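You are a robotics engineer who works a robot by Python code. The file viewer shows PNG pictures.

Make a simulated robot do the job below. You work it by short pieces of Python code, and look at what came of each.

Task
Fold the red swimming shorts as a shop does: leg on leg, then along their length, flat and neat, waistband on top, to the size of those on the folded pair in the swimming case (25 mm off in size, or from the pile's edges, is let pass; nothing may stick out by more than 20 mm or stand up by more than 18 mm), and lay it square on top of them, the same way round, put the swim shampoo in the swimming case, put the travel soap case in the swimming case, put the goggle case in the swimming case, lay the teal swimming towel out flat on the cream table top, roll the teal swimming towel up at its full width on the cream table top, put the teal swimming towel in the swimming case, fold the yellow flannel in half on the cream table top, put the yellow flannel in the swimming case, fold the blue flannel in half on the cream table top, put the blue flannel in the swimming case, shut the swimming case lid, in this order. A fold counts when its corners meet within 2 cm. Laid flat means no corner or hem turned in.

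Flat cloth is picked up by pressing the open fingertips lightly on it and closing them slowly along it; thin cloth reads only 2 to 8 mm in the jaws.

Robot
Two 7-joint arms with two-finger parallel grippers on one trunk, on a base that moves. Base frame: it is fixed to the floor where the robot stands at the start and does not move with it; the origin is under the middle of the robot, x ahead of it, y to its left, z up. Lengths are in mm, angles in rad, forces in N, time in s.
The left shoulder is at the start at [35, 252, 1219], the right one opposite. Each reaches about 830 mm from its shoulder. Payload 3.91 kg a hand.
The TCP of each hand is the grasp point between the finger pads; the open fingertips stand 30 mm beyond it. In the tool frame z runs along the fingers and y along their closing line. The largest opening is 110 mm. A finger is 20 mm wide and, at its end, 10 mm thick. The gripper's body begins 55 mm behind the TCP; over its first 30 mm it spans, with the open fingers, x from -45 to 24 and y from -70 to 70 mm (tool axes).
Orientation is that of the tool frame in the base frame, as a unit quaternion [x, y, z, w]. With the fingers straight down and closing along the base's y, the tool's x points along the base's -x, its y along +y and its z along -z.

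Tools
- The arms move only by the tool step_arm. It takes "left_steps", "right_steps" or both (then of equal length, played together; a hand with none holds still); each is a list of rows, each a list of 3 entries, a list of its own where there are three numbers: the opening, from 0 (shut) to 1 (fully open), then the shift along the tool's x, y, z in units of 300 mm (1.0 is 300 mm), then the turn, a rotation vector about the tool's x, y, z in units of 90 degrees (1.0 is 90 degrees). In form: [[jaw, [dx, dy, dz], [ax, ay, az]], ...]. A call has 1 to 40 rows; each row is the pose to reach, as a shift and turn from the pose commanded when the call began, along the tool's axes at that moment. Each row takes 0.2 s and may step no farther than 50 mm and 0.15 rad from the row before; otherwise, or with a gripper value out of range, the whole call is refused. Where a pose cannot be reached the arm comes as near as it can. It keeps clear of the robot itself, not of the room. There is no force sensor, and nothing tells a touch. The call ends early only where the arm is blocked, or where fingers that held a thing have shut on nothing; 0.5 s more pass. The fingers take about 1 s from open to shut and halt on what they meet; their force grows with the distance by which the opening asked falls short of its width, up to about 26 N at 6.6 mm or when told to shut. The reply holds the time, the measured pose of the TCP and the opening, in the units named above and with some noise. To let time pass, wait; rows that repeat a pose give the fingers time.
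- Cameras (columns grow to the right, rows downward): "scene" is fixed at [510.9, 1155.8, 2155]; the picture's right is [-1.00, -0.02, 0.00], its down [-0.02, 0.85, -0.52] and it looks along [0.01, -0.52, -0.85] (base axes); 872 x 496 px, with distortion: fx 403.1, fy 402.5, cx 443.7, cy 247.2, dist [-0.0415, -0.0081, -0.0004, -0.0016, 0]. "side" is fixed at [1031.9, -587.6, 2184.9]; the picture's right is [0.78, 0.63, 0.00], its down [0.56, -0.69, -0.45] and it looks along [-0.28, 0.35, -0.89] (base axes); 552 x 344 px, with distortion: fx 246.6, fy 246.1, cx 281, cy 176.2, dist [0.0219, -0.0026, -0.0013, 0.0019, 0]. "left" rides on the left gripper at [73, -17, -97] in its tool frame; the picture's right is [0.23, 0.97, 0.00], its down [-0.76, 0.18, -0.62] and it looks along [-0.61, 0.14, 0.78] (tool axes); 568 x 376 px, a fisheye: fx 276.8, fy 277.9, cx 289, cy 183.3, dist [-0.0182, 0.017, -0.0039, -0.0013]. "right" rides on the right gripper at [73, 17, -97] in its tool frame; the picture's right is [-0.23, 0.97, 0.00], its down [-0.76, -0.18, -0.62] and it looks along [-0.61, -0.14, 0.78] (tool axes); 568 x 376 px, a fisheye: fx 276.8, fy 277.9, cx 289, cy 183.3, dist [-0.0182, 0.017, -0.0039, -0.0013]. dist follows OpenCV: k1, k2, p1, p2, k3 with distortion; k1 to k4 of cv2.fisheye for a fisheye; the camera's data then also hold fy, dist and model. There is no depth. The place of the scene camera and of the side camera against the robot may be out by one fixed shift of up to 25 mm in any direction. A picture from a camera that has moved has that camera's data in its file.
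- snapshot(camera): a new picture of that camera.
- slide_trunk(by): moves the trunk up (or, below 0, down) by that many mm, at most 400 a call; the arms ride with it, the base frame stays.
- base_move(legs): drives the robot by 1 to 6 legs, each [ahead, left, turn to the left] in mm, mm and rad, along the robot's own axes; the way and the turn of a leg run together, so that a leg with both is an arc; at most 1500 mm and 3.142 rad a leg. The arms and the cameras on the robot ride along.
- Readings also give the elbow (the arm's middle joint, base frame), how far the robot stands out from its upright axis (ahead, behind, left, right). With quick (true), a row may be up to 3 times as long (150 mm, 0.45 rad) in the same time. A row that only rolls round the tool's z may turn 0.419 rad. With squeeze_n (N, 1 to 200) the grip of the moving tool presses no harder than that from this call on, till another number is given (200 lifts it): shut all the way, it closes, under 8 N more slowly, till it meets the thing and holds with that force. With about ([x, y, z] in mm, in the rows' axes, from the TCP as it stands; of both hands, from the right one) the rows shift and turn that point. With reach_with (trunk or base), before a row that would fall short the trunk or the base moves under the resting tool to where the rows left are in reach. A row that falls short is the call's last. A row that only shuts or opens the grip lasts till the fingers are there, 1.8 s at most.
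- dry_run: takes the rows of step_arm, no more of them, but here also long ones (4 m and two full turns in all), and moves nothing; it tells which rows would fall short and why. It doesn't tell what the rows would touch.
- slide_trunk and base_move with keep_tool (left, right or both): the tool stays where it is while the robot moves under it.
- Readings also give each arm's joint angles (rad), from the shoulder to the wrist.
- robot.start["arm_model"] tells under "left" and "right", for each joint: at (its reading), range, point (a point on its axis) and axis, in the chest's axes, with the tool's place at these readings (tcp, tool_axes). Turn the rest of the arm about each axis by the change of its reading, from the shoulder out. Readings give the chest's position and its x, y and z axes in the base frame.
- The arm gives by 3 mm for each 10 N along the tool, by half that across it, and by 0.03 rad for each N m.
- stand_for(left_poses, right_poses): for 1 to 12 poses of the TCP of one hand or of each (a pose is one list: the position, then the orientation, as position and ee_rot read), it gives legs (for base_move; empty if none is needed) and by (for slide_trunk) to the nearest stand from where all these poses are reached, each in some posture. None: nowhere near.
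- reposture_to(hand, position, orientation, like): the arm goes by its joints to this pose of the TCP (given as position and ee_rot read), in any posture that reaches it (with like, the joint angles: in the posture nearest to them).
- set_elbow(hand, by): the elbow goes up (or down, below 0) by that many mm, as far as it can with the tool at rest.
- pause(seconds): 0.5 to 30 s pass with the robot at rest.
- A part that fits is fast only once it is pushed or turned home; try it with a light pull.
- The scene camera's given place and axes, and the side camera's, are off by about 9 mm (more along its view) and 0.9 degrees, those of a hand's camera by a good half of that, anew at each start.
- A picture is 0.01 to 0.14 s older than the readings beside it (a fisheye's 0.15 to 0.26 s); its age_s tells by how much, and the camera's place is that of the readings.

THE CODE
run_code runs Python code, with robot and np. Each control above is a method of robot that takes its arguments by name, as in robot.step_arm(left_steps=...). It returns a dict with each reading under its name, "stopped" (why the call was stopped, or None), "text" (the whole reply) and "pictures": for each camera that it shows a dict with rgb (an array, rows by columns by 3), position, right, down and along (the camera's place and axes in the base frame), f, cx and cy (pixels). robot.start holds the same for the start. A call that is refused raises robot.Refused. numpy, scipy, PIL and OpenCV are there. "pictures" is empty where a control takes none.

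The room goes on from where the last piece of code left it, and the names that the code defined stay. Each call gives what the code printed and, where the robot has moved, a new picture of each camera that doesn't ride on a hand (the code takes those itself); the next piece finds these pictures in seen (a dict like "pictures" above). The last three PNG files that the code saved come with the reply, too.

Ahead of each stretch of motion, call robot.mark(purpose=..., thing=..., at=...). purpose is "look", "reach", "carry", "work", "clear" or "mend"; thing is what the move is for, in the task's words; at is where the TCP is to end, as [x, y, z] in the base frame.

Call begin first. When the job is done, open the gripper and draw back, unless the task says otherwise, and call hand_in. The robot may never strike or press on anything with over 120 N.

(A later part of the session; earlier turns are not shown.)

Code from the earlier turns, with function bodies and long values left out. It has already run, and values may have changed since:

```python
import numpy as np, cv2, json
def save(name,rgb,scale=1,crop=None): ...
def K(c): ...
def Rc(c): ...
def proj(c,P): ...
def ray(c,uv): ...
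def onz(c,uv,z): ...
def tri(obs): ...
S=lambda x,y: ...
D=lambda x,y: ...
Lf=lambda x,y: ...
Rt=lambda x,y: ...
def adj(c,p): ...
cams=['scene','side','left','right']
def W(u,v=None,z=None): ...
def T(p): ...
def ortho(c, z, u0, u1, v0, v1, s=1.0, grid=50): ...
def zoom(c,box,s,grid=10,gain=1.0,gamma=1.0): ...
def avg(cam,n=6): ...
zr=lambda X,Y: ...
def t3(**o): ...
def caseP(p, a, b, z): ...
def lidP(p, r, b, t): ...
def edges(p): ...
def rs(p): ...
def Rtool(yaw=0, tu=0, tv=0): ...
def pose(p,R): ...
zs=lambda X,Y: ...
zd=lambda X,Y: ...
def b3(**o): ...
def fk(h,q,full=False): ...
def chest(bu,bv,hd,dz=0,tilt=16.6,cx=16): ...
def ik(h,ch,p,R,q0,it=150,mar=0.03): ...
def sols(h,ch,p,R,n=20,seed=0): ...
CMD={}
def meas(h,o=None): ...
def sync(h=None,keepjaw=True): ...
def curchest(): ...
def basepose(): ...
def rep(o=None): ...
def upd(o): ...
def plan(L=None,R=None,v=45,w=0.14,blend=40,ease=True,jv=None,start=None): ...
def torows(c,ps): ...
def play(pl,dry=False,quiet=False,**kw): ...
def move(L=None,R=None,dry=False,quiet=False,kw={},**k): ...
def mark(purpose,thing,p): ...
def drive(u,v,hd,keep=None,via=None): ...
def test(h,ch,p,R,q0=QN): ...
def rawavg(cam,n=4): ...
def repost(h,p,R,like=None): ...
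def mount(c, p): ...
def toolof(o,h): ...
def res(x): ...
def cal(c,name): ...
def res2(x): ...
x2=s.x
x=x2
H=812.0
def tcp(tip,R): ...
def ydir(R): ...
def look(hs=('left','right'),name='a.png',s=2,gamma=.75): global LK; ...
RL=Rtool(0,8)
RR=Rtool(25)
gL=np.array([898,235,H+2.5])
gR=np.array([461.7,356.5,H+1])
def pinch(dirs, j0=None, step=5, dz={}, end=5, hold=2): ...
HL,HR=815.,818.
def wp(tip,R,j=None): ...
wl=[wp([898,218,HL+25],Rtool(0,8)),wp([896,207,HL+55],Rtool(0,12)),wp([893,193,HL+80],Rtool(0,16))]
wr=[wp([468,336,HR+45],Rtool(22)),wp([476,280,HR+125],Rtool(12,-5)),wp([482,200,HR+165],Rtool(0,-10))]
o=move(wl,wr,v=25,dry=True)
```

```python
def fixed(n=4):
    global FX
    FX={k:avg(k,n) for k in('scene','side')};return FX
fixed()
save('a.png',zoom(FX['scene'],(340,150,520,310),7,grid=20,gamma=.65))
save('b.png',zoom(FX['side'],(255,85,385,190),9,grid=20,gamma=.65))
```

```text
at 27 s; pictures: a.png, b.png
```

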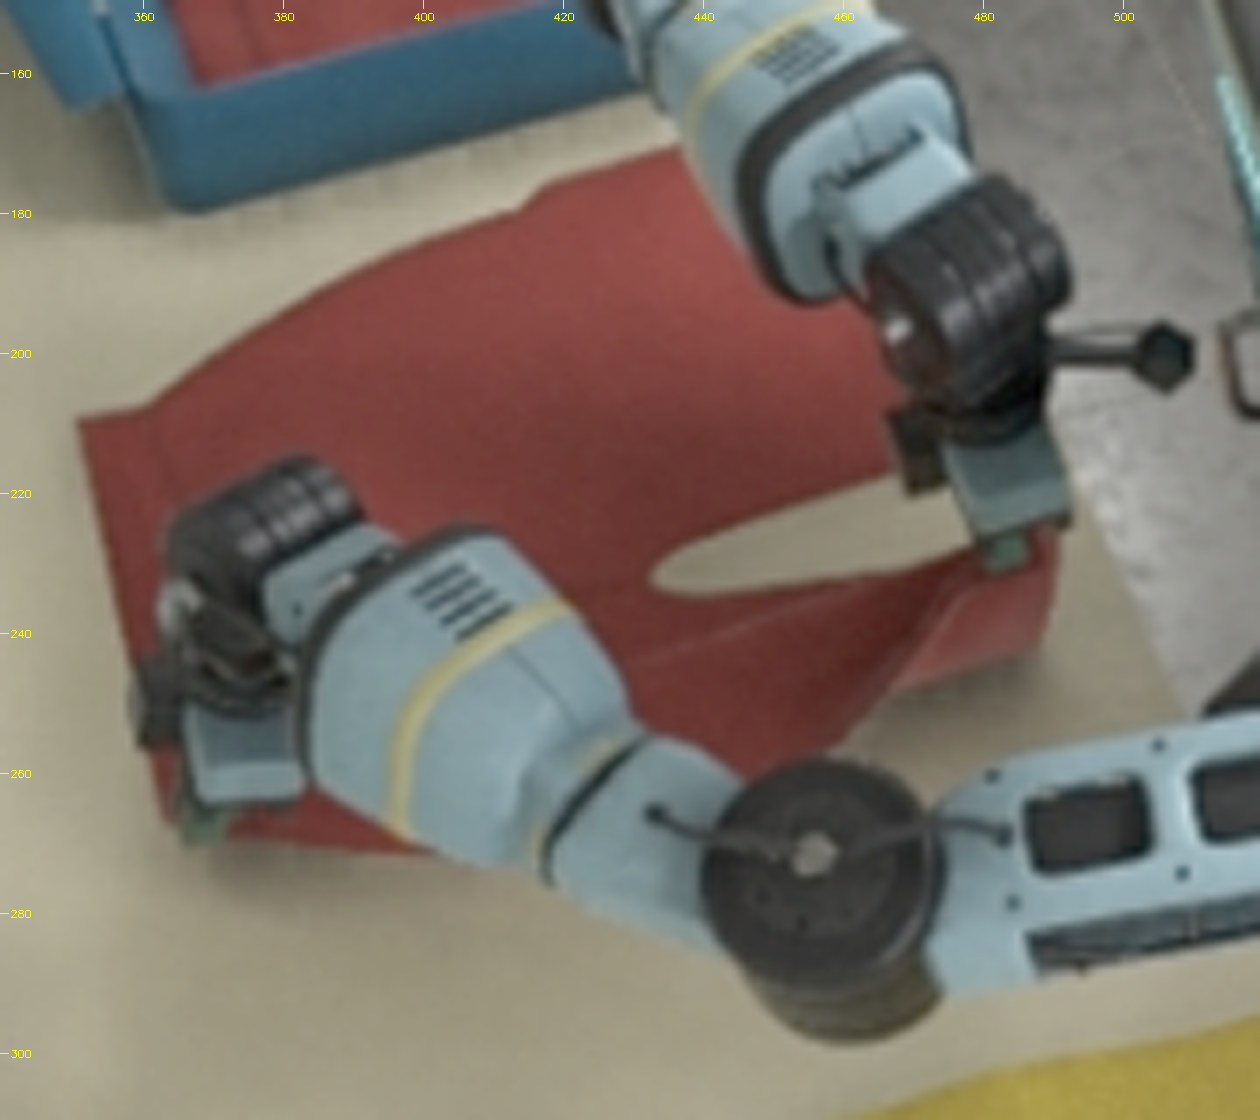

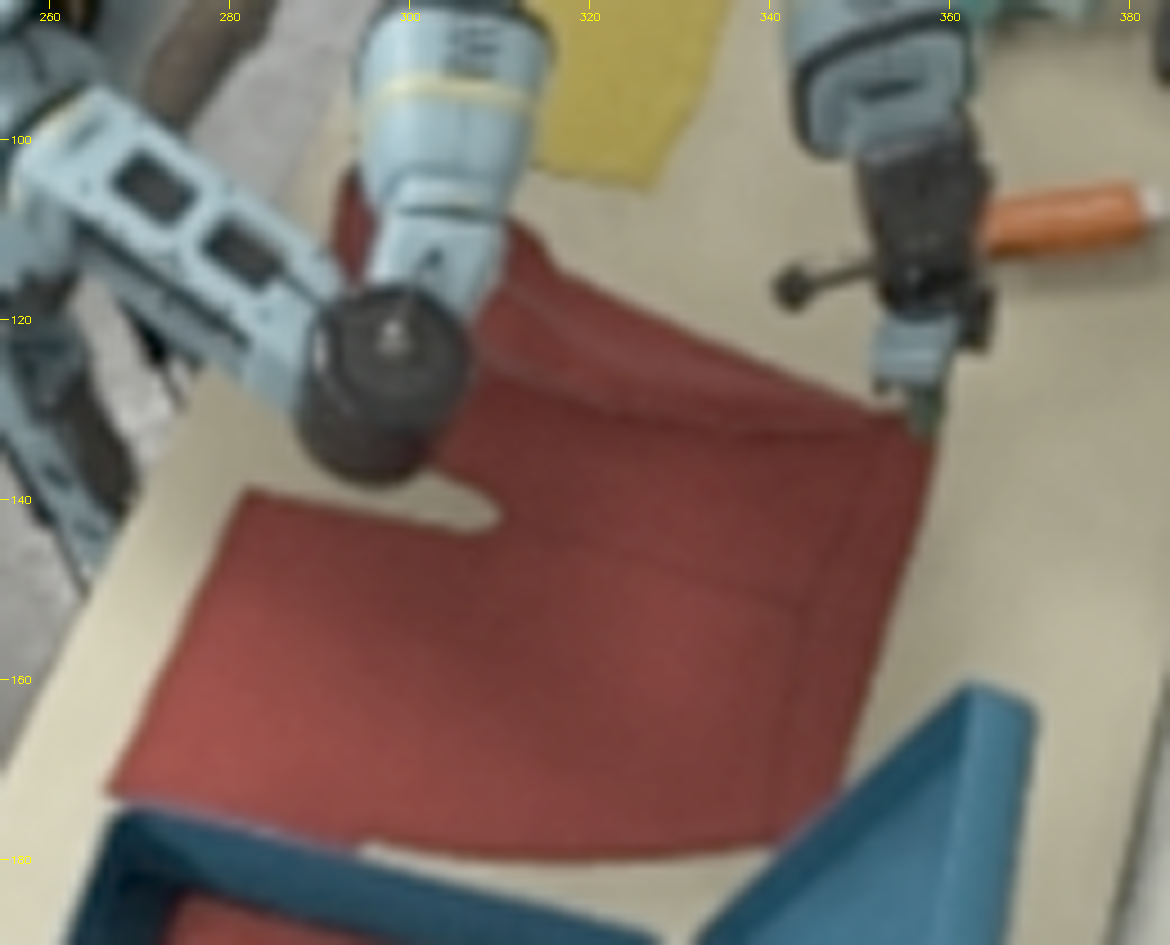

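```python
wl=[wp([898,185,HL+88],Rtool(0,18,8))]
wr=[wp([466,165,HR+185],Rtool(-5,-12,10))]
o=move(wl,wr,v=25,dry=True)
if 'every row' in o['text']:
    mark('work','red swimming shorts',[890,-60,HL+118])
    move(wl,wr,v=25,quiet=True)
    b=basepose();drive(b[0],b[1]-245,b[2])
    look()
    fixed(2);save('b.png',zoom(FX['scene'],(340,120,520,280),6,grid=20,gamma=.65))
    save('c.png',zoom(FX['side'],(255,95,385,200),8,grid=20,gamma=.65))
```

```text
DRY 3 rows: every row is in reach
t 31.0 stopped: None base [266.4   2.   -7.8] chest z 1224.3
  left [887.8 -63.1 931.7] err [0. 0. 0.] rot 0.0 jaw 8.0 q [ 1.64 -0.07 -1.5   0.8   1.01 -1.44  1.05] elb [ 643.  152. 1147.]
  right [ 471.8  -84.1 1031.5] err [0. 0. 0.] rot 0.0 jaw 3.6 q [ 1.58  0.47 -1.34  2.42  1.65 -1.61  1.9 ] elb [ 545. -414. 1141.]
at 32 s; pictures: scene, side, a.png, b.png, c.png
```

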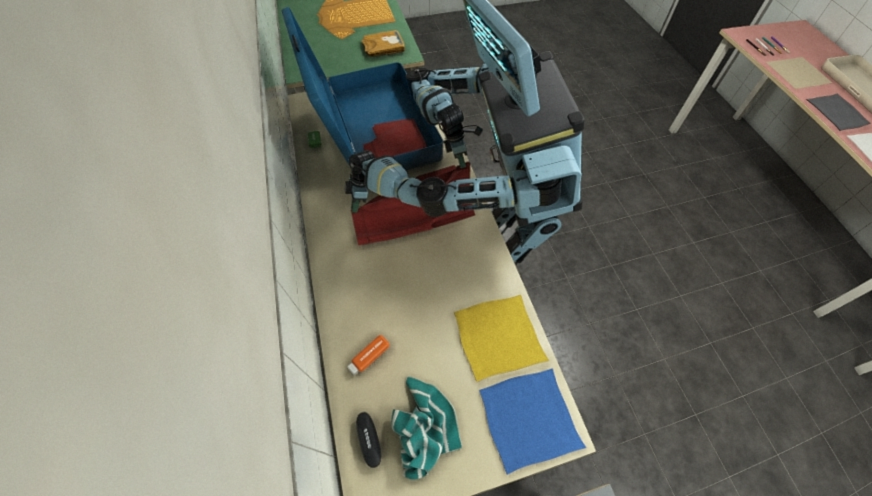

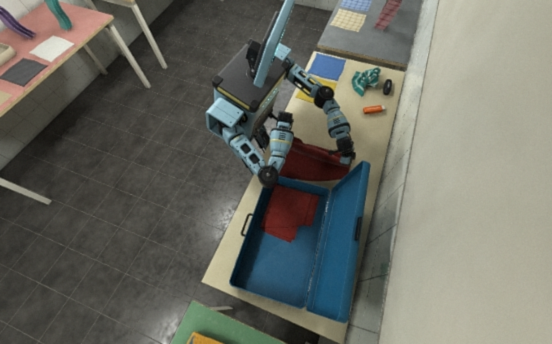

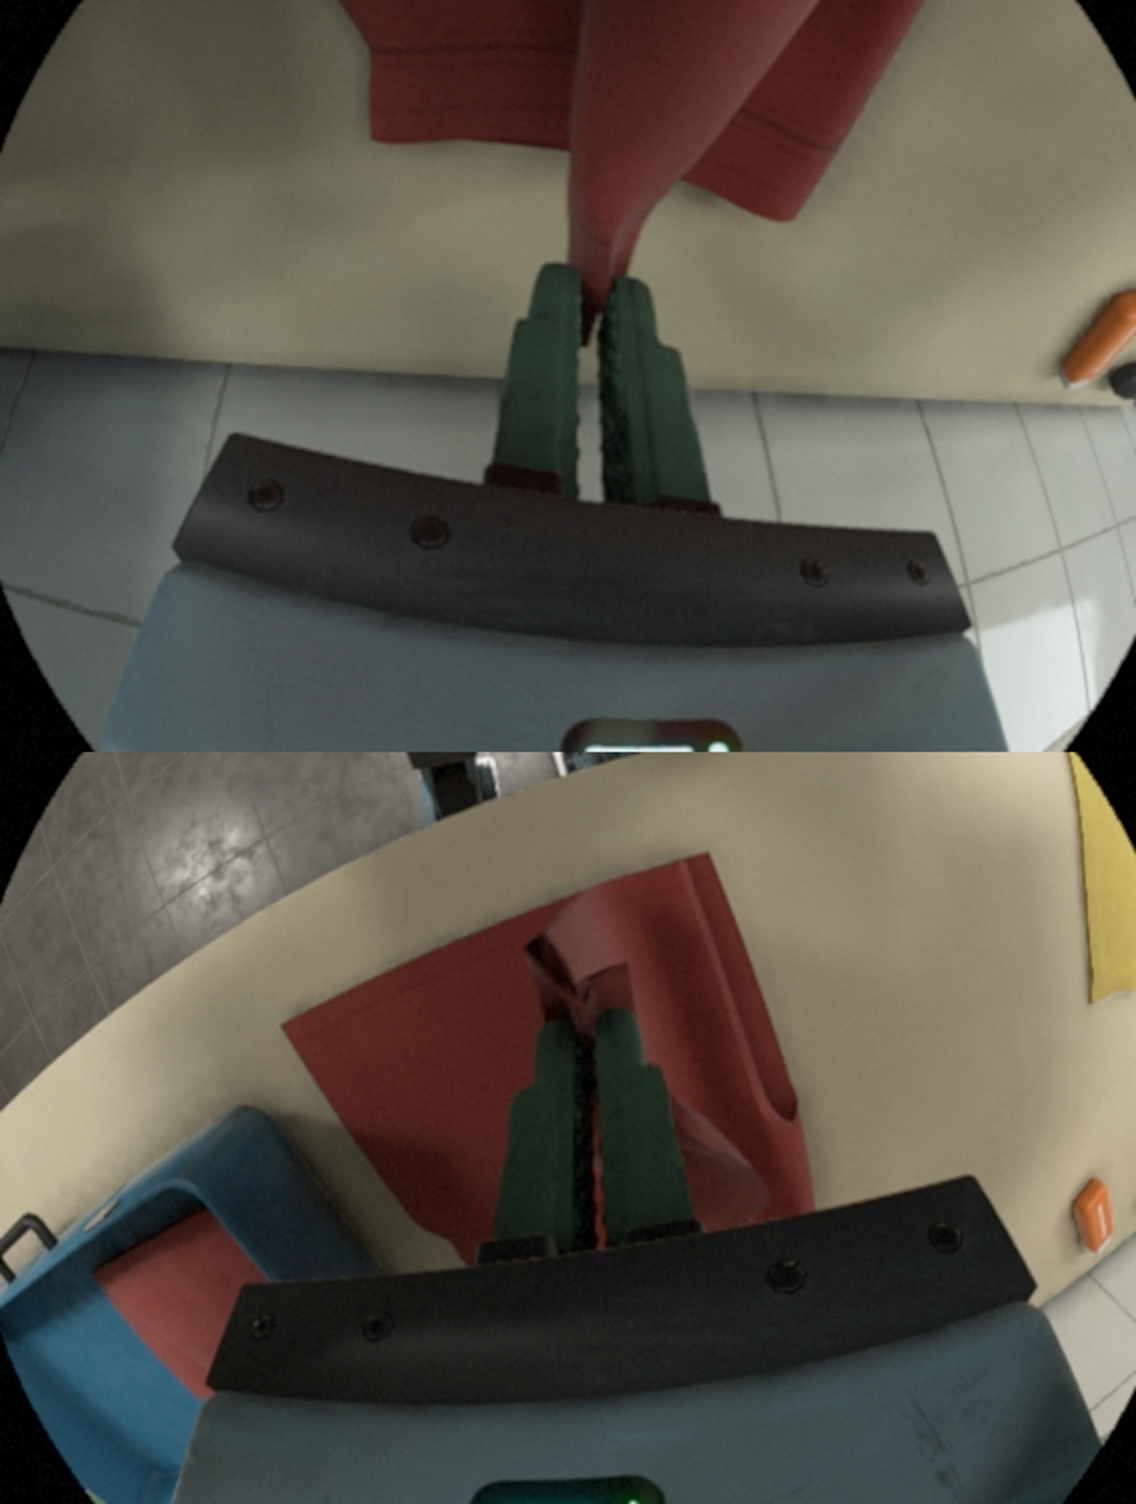

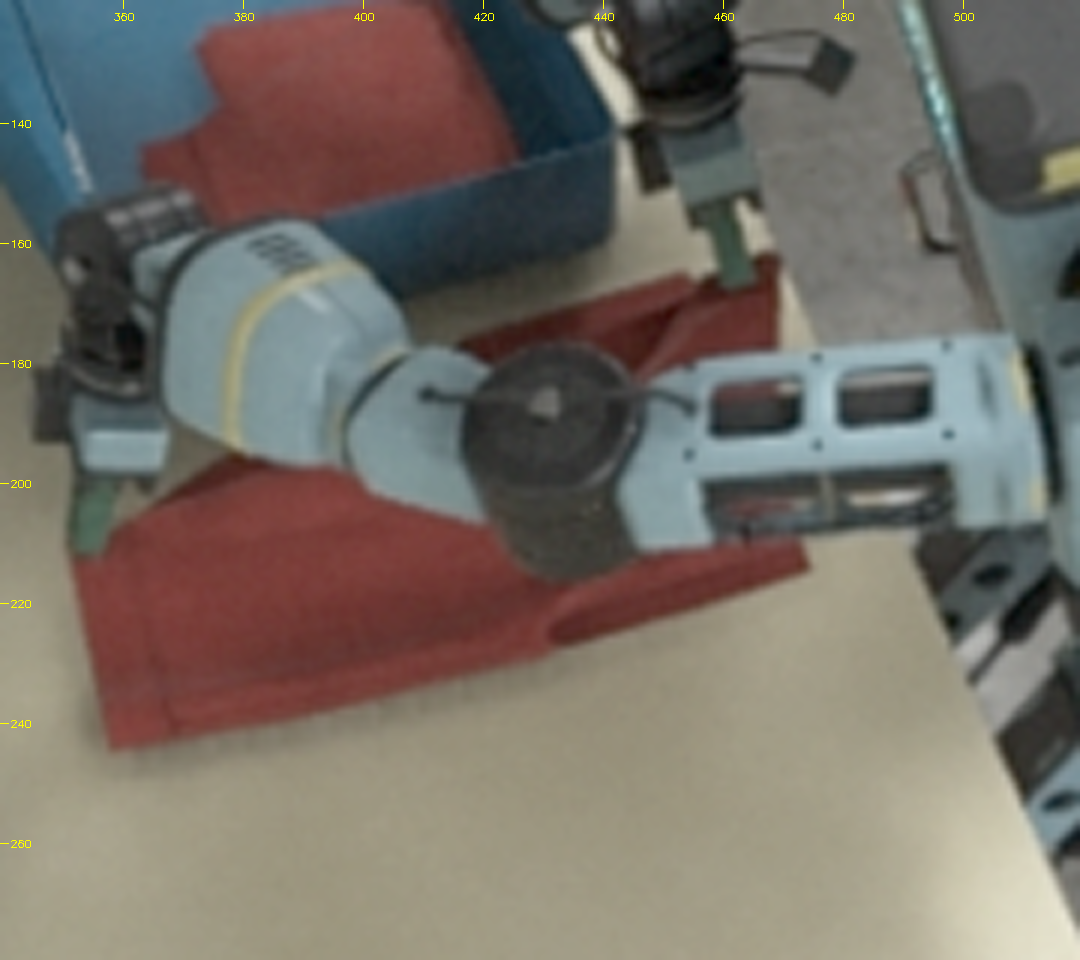

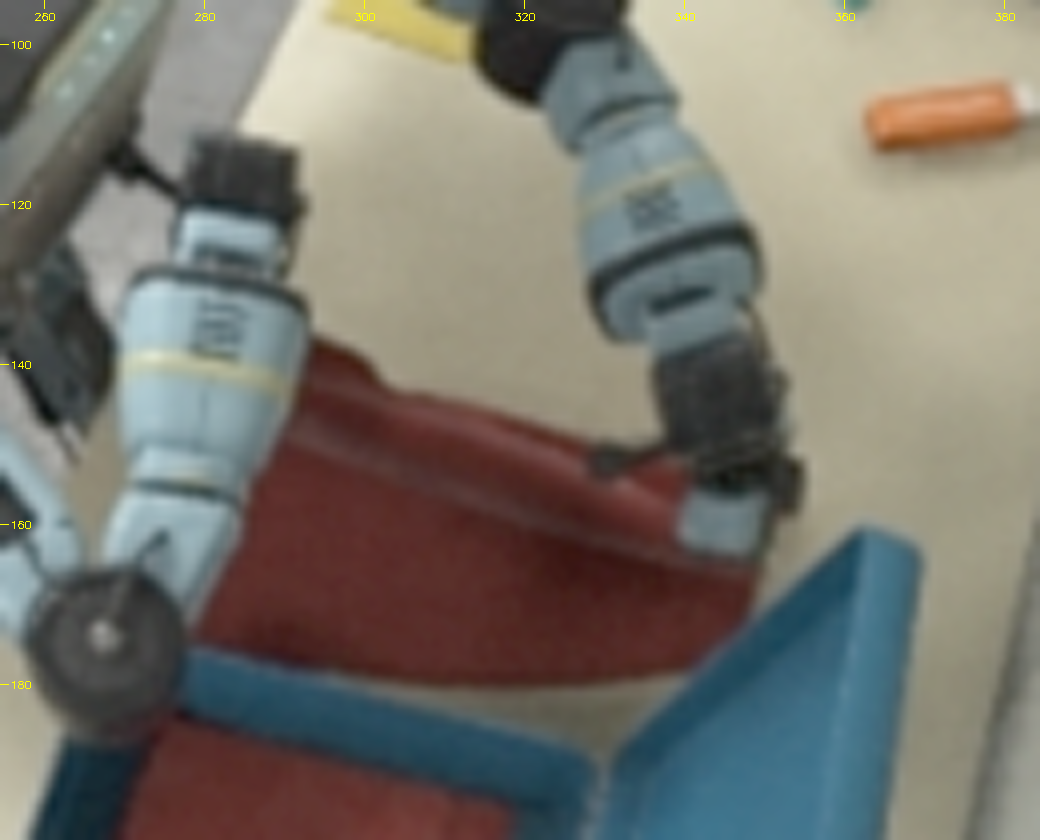

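```python
Lf=lambda x,y:np.array([(x+.5)/2-.5,(y+.5)/2-.5])
print(T(onz(LK['left'],[Lf(371,140),Lf(790,220)],H+6)),T(onz(LK['right'],[Rt(281,1026),Rt(709,852),Rt(680,863),Rt(790,1120)],H+6)))
wl=[wp([898,-78,HL+62],Rtool(0,22,5)),wp([897,-90,HL+35],Rtool(0,24,3))]
wr=[wp([464,-155,HR+130],Rtool(-15,-6,12)),wp([465,-210,HR+50],Rtool(-25,0,8))]
o=move(wl,wr,v=25,dry=True)
if 'every row' in o['text']:
    mark('work','red swimming shorts',wl[-1][0])
    move(wl,wr,v=25)
    look()
    fixed(2);save('b.png',zoom(FX['scene'],(340,120,520,280),6,grid=20,gamma=.65))
    save('c.png',zoom(FX['side'],(255,95,385,200),8,grid=20,gamma=.65))
```

```text
[[ 913.81 -134.79  818.  ]
 [ 922.29   50.92  818.  ]] [[ 440.05 -256.7   818.  ]
 [ 435.76   27.35  818.  ]
 [ 437.5     7.89  818.  ]
 [ 627.34   39.44  818.  ]]
DRY 9 rows: right hand would fall short: row 3, 4, 5, 6, 7, 8, 9 (row 3: joint 4 at its end (1 is at the shoulder); short by 13.0 mm and 0.035 rad; the last pose is in reach with the trunk moved by -450.0 mm; with reach_with the robot looks for a place from which the rows are in reach)
at 32 s; pictures: scene, side
```

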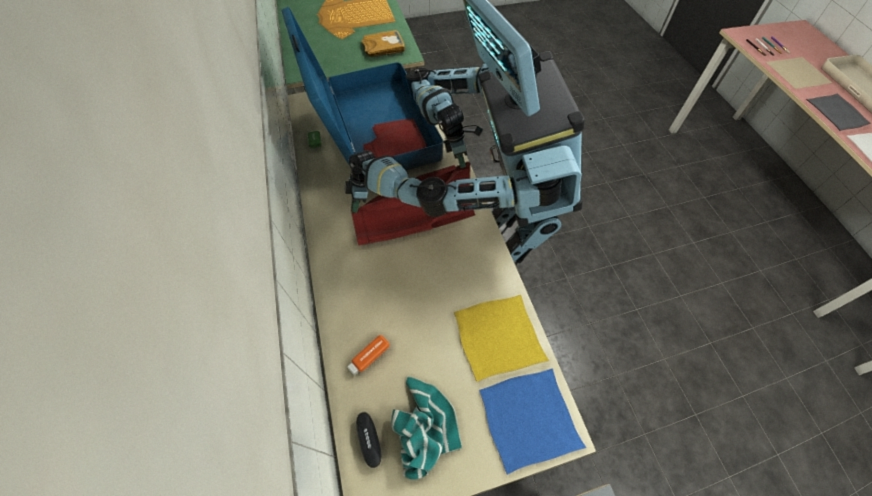

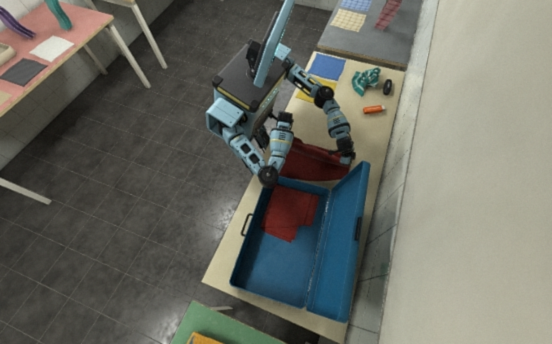

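```python
wl=[wp([898,-76,HL+62],Rtool(0,22,5)),wp([897,-89,HL+32],Rtool(0,24,3))]
wr=[wp([464,-150,HR+120],Rtool(-15,-22,4)),wp([465,-208,HR+45],Rtool(-25,-10,0))]
o=move(wl,wr,v=25,dry=True)
if 'every row' in o['text']:
    mark('work','red swimming shorts',wl[-1][0])
    move(wl,wr,v=25)
    look()
    fixed(2);save('b.png',zoom(FX['scene'],(340,120,520,280),6,grid=20,gamma=.65))
    save('c.png',zoom(FX['side'],(255,95,385,200),8,grid=20,gamma=.65))
```

```text
DRY 9 rows: every row is in reach
t 33.9 stopped: None base [266.4   1.7  -7.8] chest z 1224.4
  left [884.5 -91.5 874.3] err [-0.3 -0.9 -0.1] rot 0.1 jaw 8.1 q [ 1.53 -0.1  -1.54  0.78  0.88 -1.24  1.14] elb [ 629.  143. 1112.]
  right [ 470.8 -208.9  892.2] err [ 0.6 -0.9 -0.3] rot 0.1 jaw 3.6 q [ 1.33  0.86 -1.58  2.43  1.21 -1.58  1.87] elb [ 436. -510. 1098.]
at 34 s; pictures: scene, side, a.png, b.png, c.png
```

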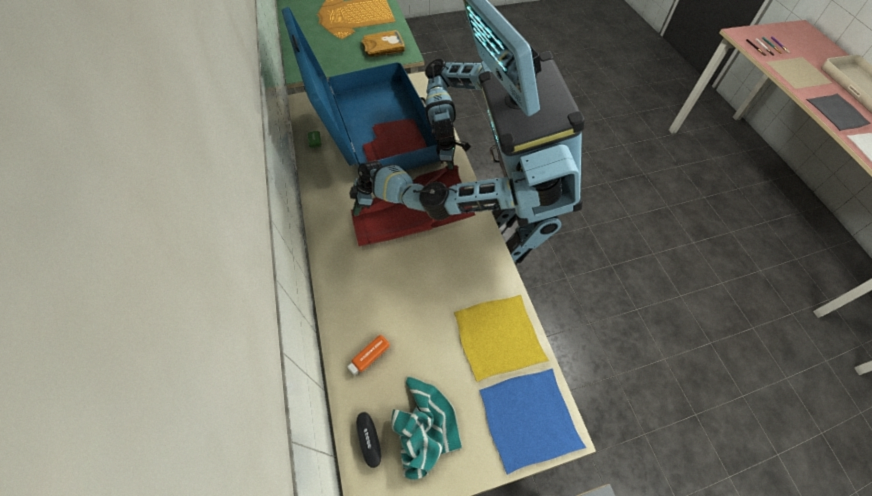

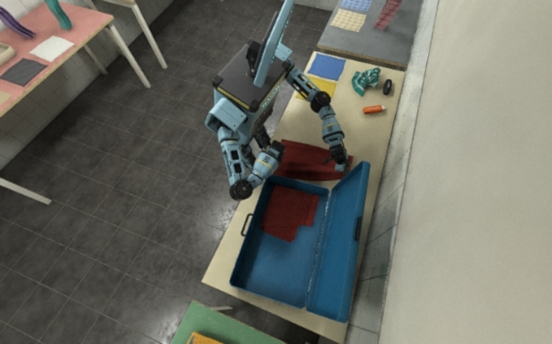

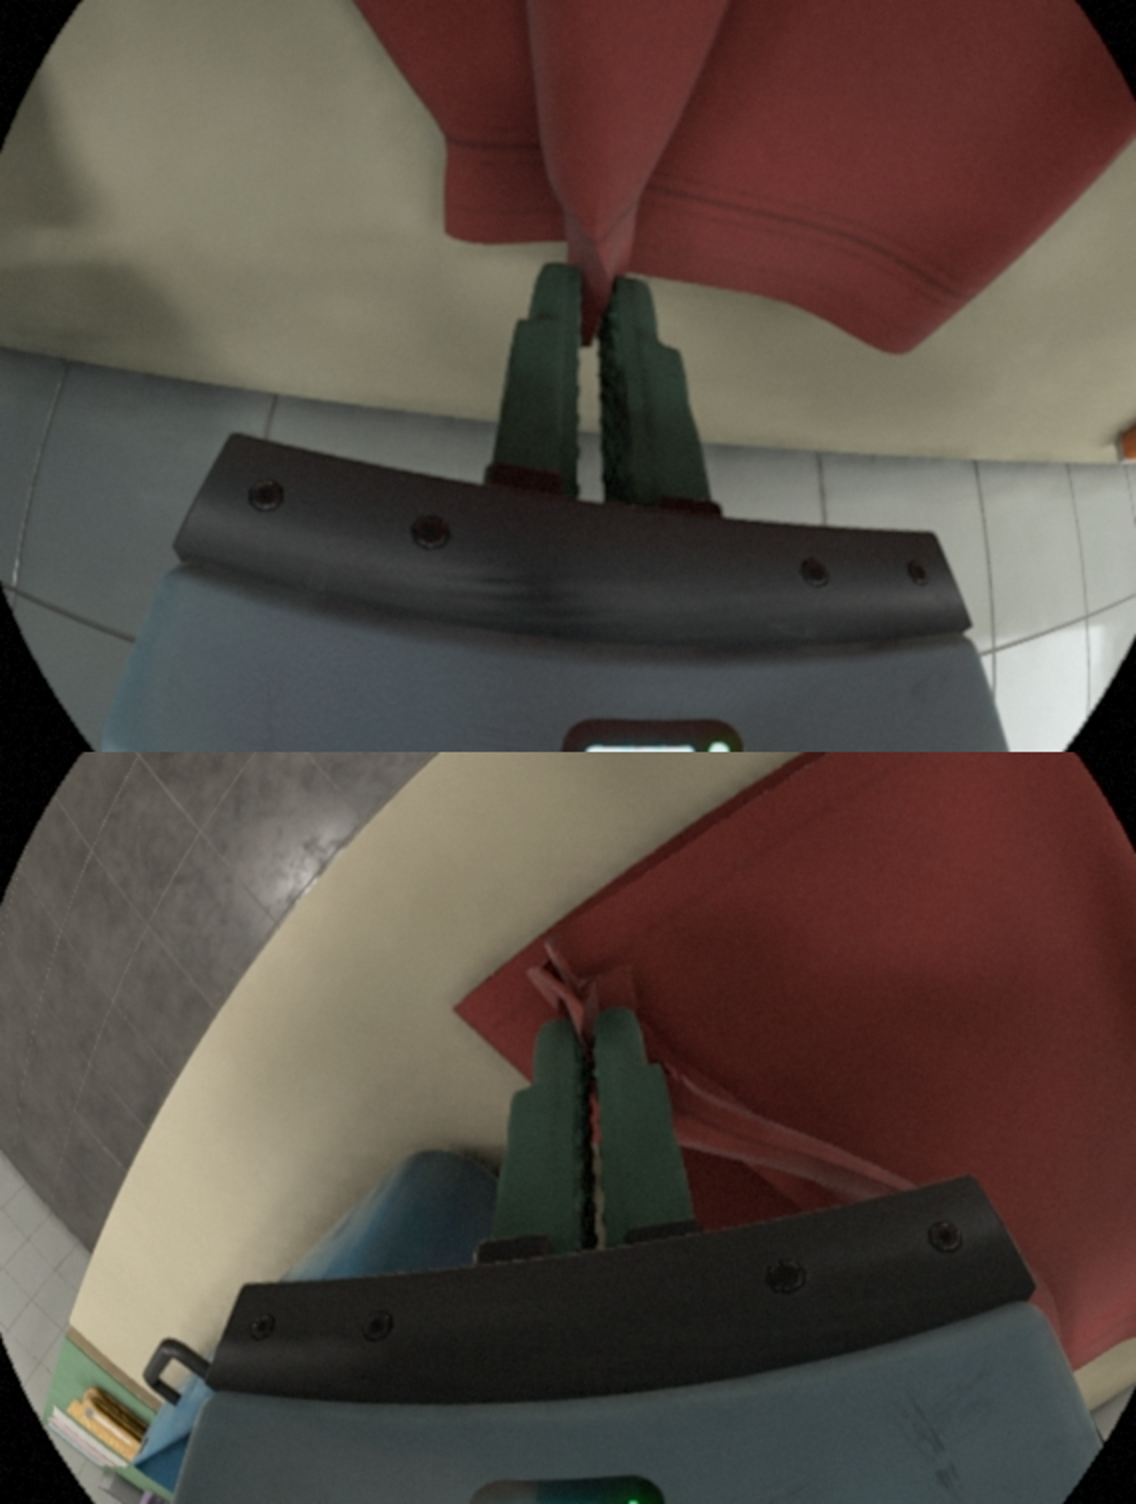

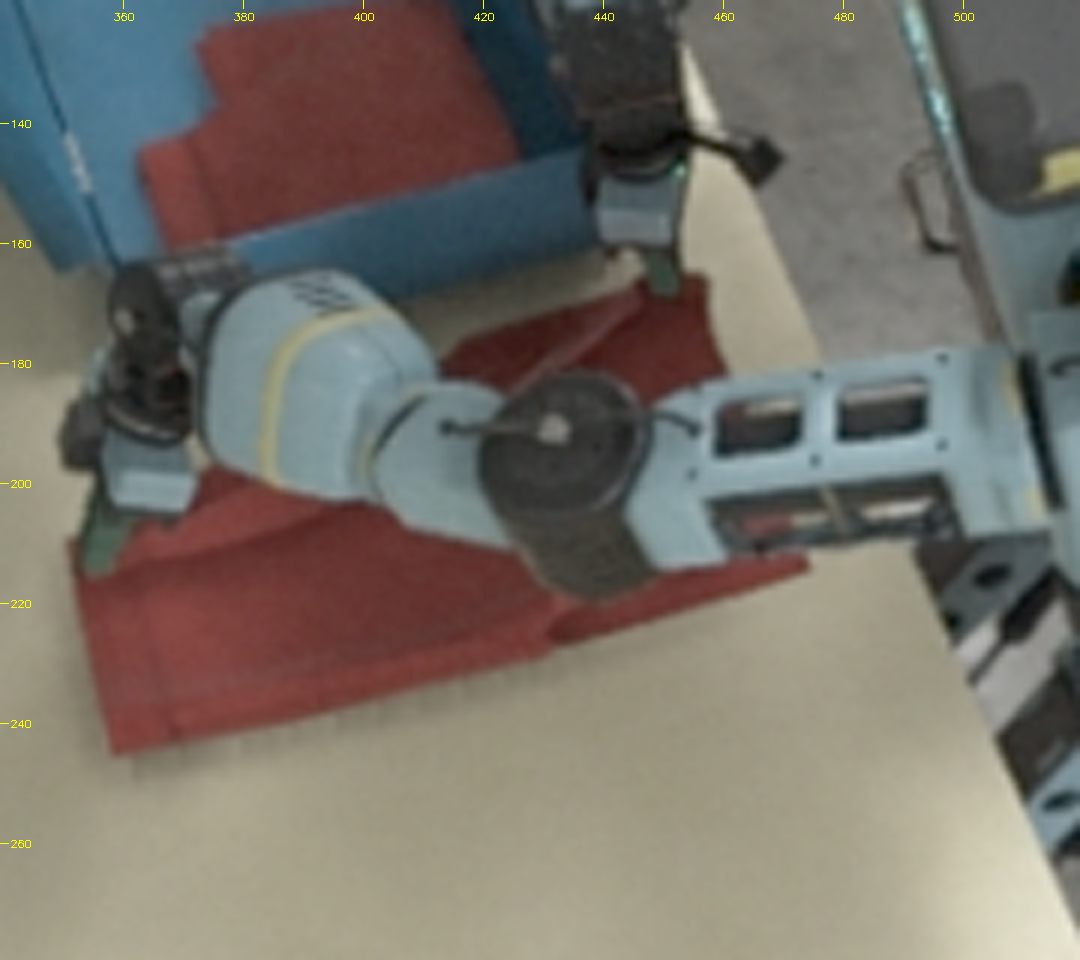

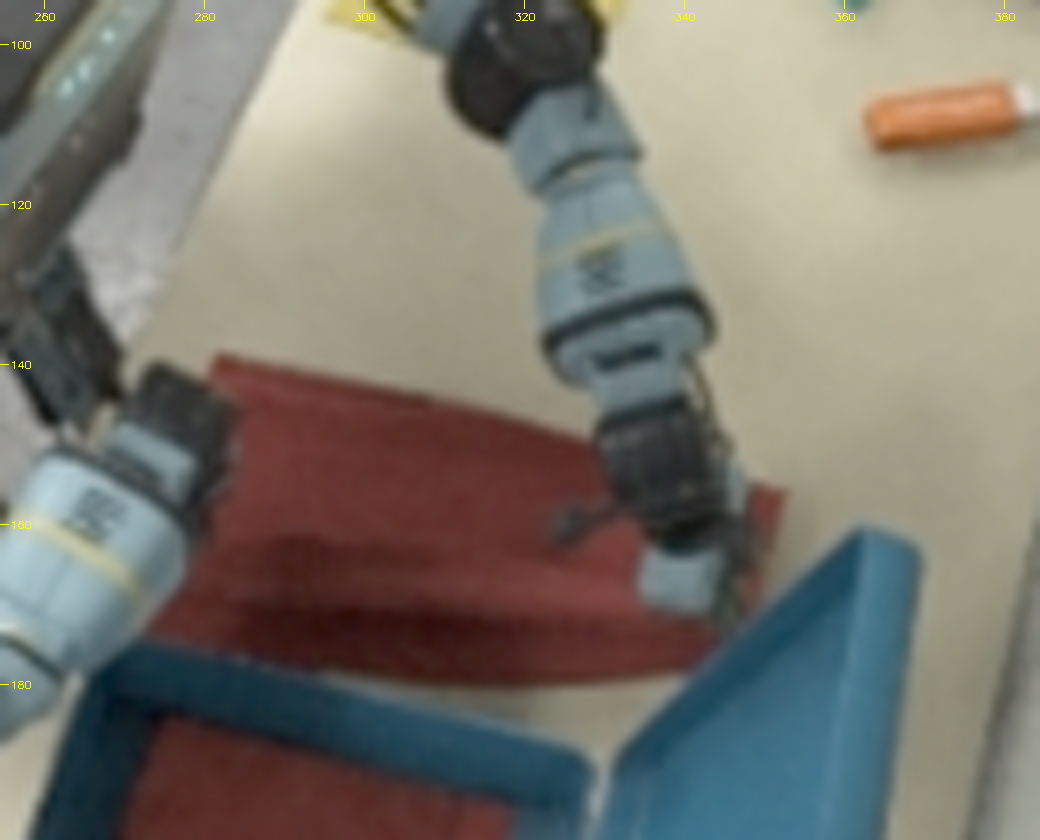

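```python
wl=[wp([896,-97,HL+16],Rtool(0,25,3))]
wr=[wp([463,-227,HR+17],Rtool(-35,-5,0))]
o=move(wl,wr,v=15,dry=True)
if 'every row' in o['text']:
    mark('work','red swimming shorts',wl[-1][0])
    move(wl,wr,v=15)
    look()
    fixed(2);save('b.png',zoom(FX['scene'],(340,120,520,280),6,grid=20,gamma=.65))
    save('c.png',zoom(FX['side'],(255,95,385,200),8,grid=20,gamma=.65))
```

```text
DRY 4 rows: every row is in reach
t 35.3 stopped: None base [266.4   1.7  -7.8] chest z 1224.5
  left [883.5 -99.3 858.7] err [ 0.2 -0.7  0.6] rot 0.3 jaw 8.1 q [ 1.5  -0.15 -1.55  0.7   0.84 -1.19  1.15] elb [ 622.  129. 1105.]
  right [ 466.1 -228.   865.2] err [ 0.4 -1.   0.3] rot 0.2 jaw 3.6 q [ 1.25  0.95 -1.62  2.45  1.   -1.52  2.  ] elb [ 406. -524. 1092.]
at 36 s; pictures: scene, side, a.png, b.png, c.png
```

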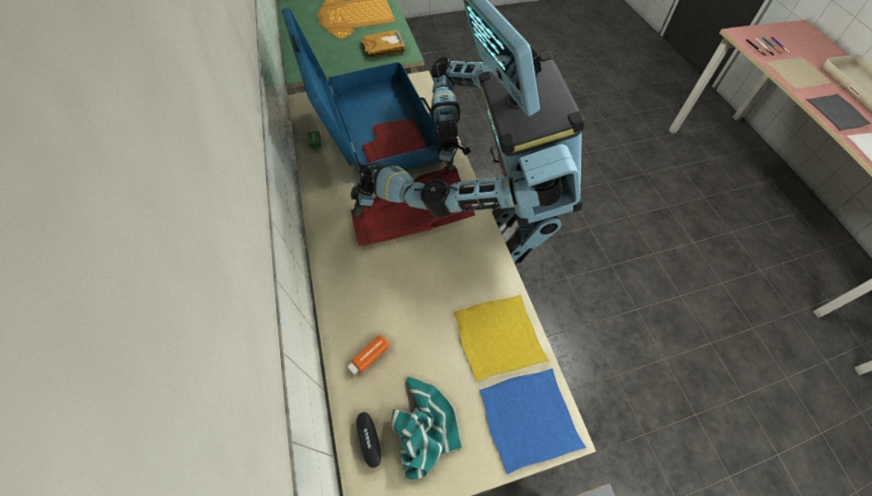

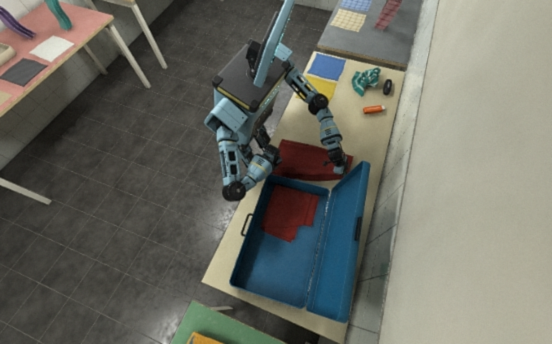

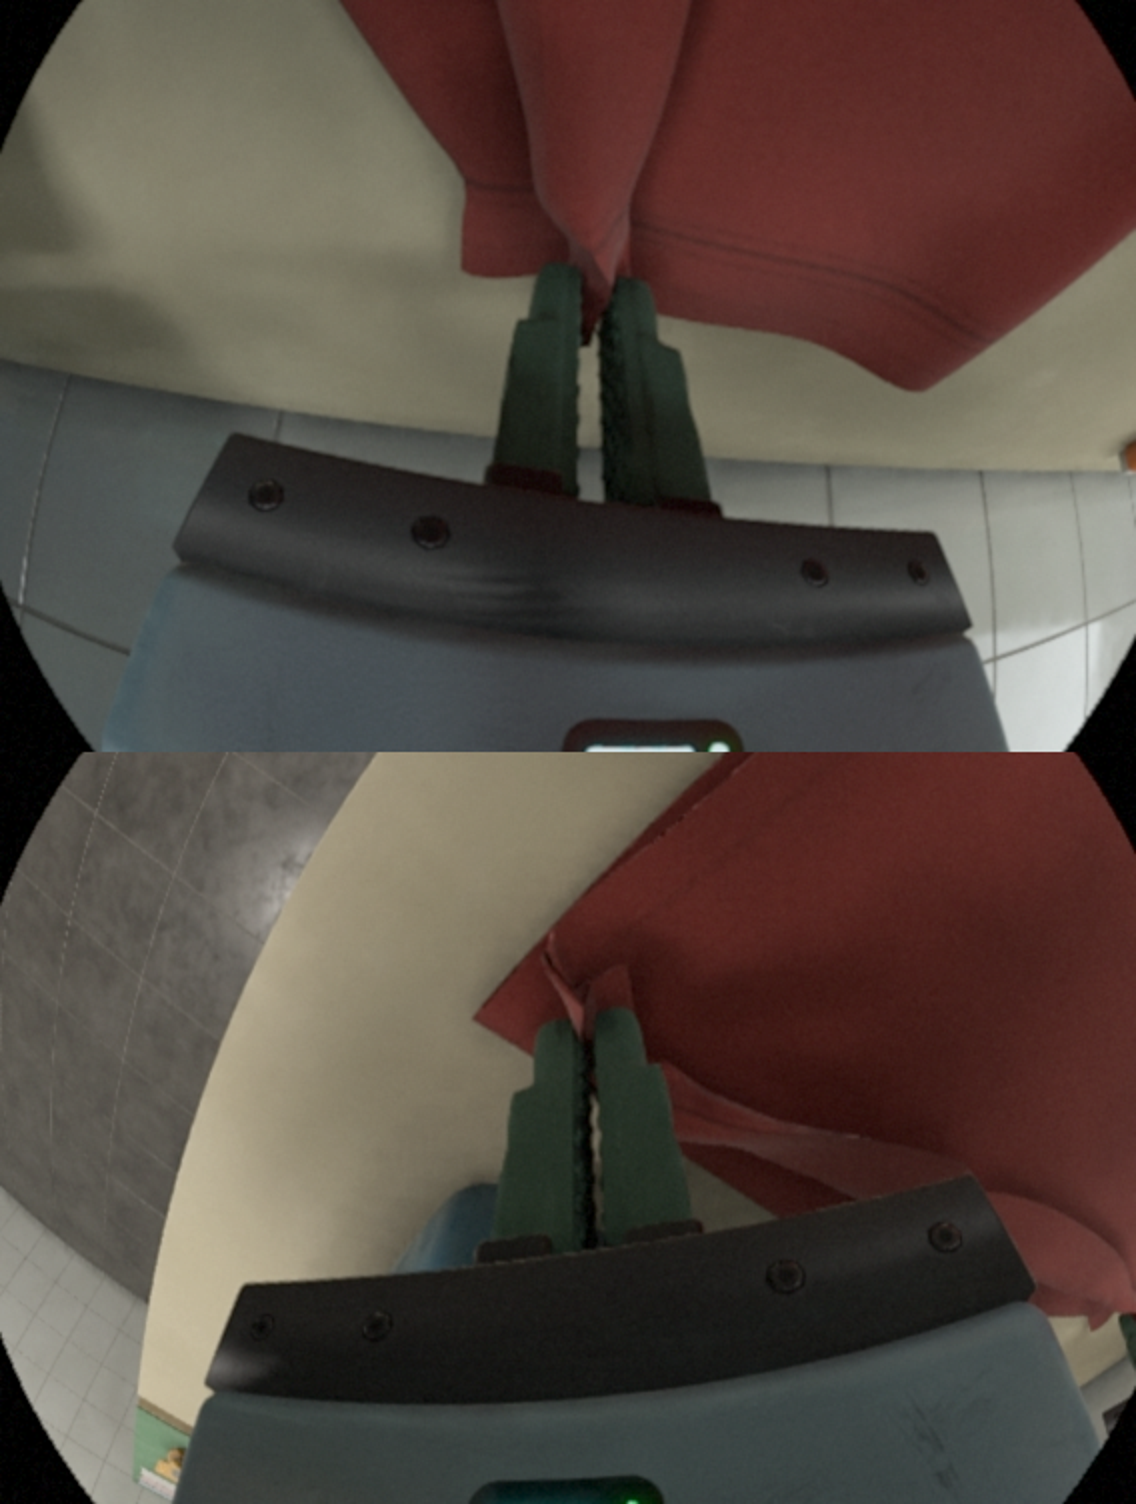

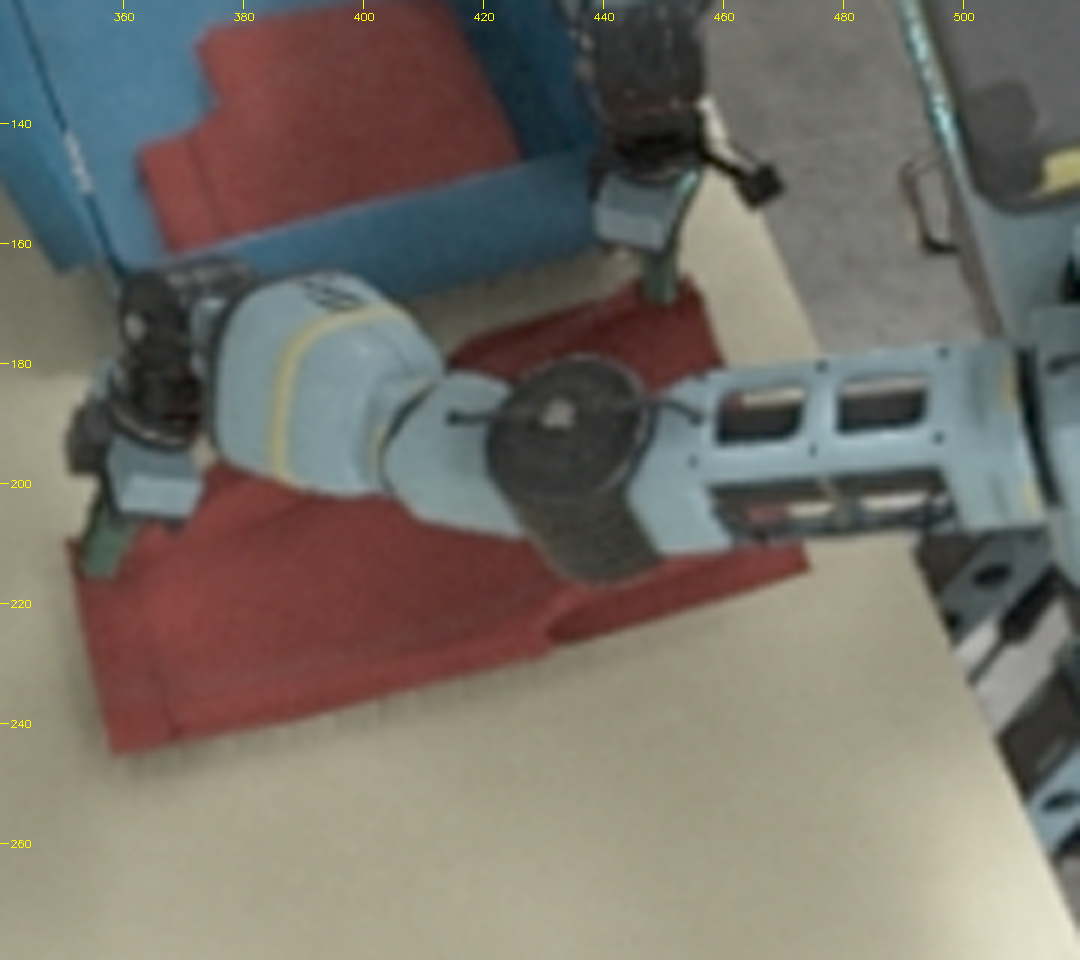

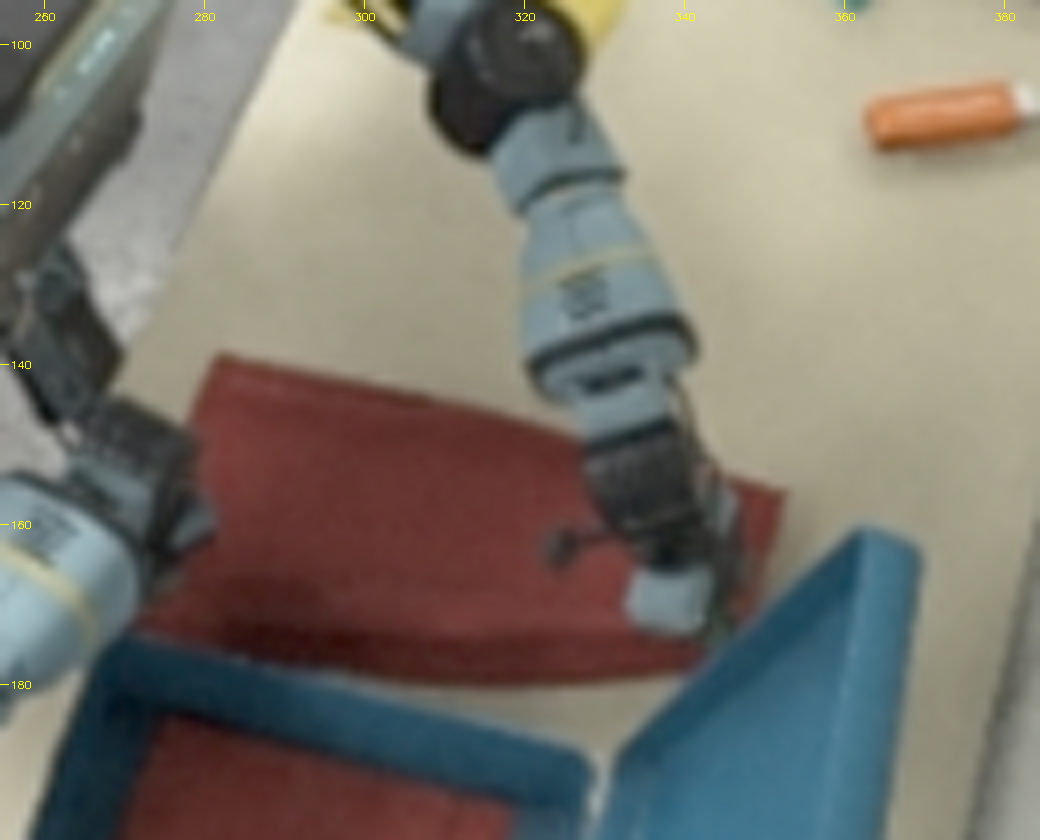

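```python
RL=Rtool(0,27,3);RR=Rtool(-35,-5,0)
wl=[wp([896,-100,HL+17],RL,28),wp([894,-140,HL+19],Rtool(0,32,-4),28),wp([850,-130,HL+110],Rtool(0,25,-4),40)]
wr=[wp([461,-230,HR+15],RR,28),wp([446,-268,HR+15],Rtool(-45,-5,0),28),wp([470,-240,HR+110],Rtool(-45,-25,0),40)]
o=move(wl,wr,v=[15,20,40],blend=10,jv=14,dry=True)
if 'every row' in o['text']:
    mark('clear','red swimming shorts',wl[-1][0])
    move(wl,wr,v=[15,20,40],blend=10,jv=14)
    look()
    fixed(2);save('b.png',zoom(FX['scene'],(340,120,520,280),6,grid=20,gamma=.65))
    save('c.png',zoom(FX['side'],(255,95,385,200),8,grid=20,gamma=.65))
```

```text
DRY 8 rows: every row is in reach
t 37.8 stopped: None base [266.4   1.7  -7.8] chest z 1224.4
  left [ 837.3 -129.1  952.2] err [-0.1 -1.1  0.1] rot 0.3 jaw 41.1 q [ 1.62 -0.01 -1.5   1.16  0.9  -1.36  1.35] elb [ 647.  172. 1140.]
  right [ 482.3 -240.7  955.7] err [-0.4 -0.7  0.5] rot 0.4 jaw 38.4 q [ 1.45  0.92 -1.44  2.32  1.67 -1.72  2.06] elb [ 437. -523. 1132.]
at 38 s; pictures: scene, side, a.png, b.png, c.png
```

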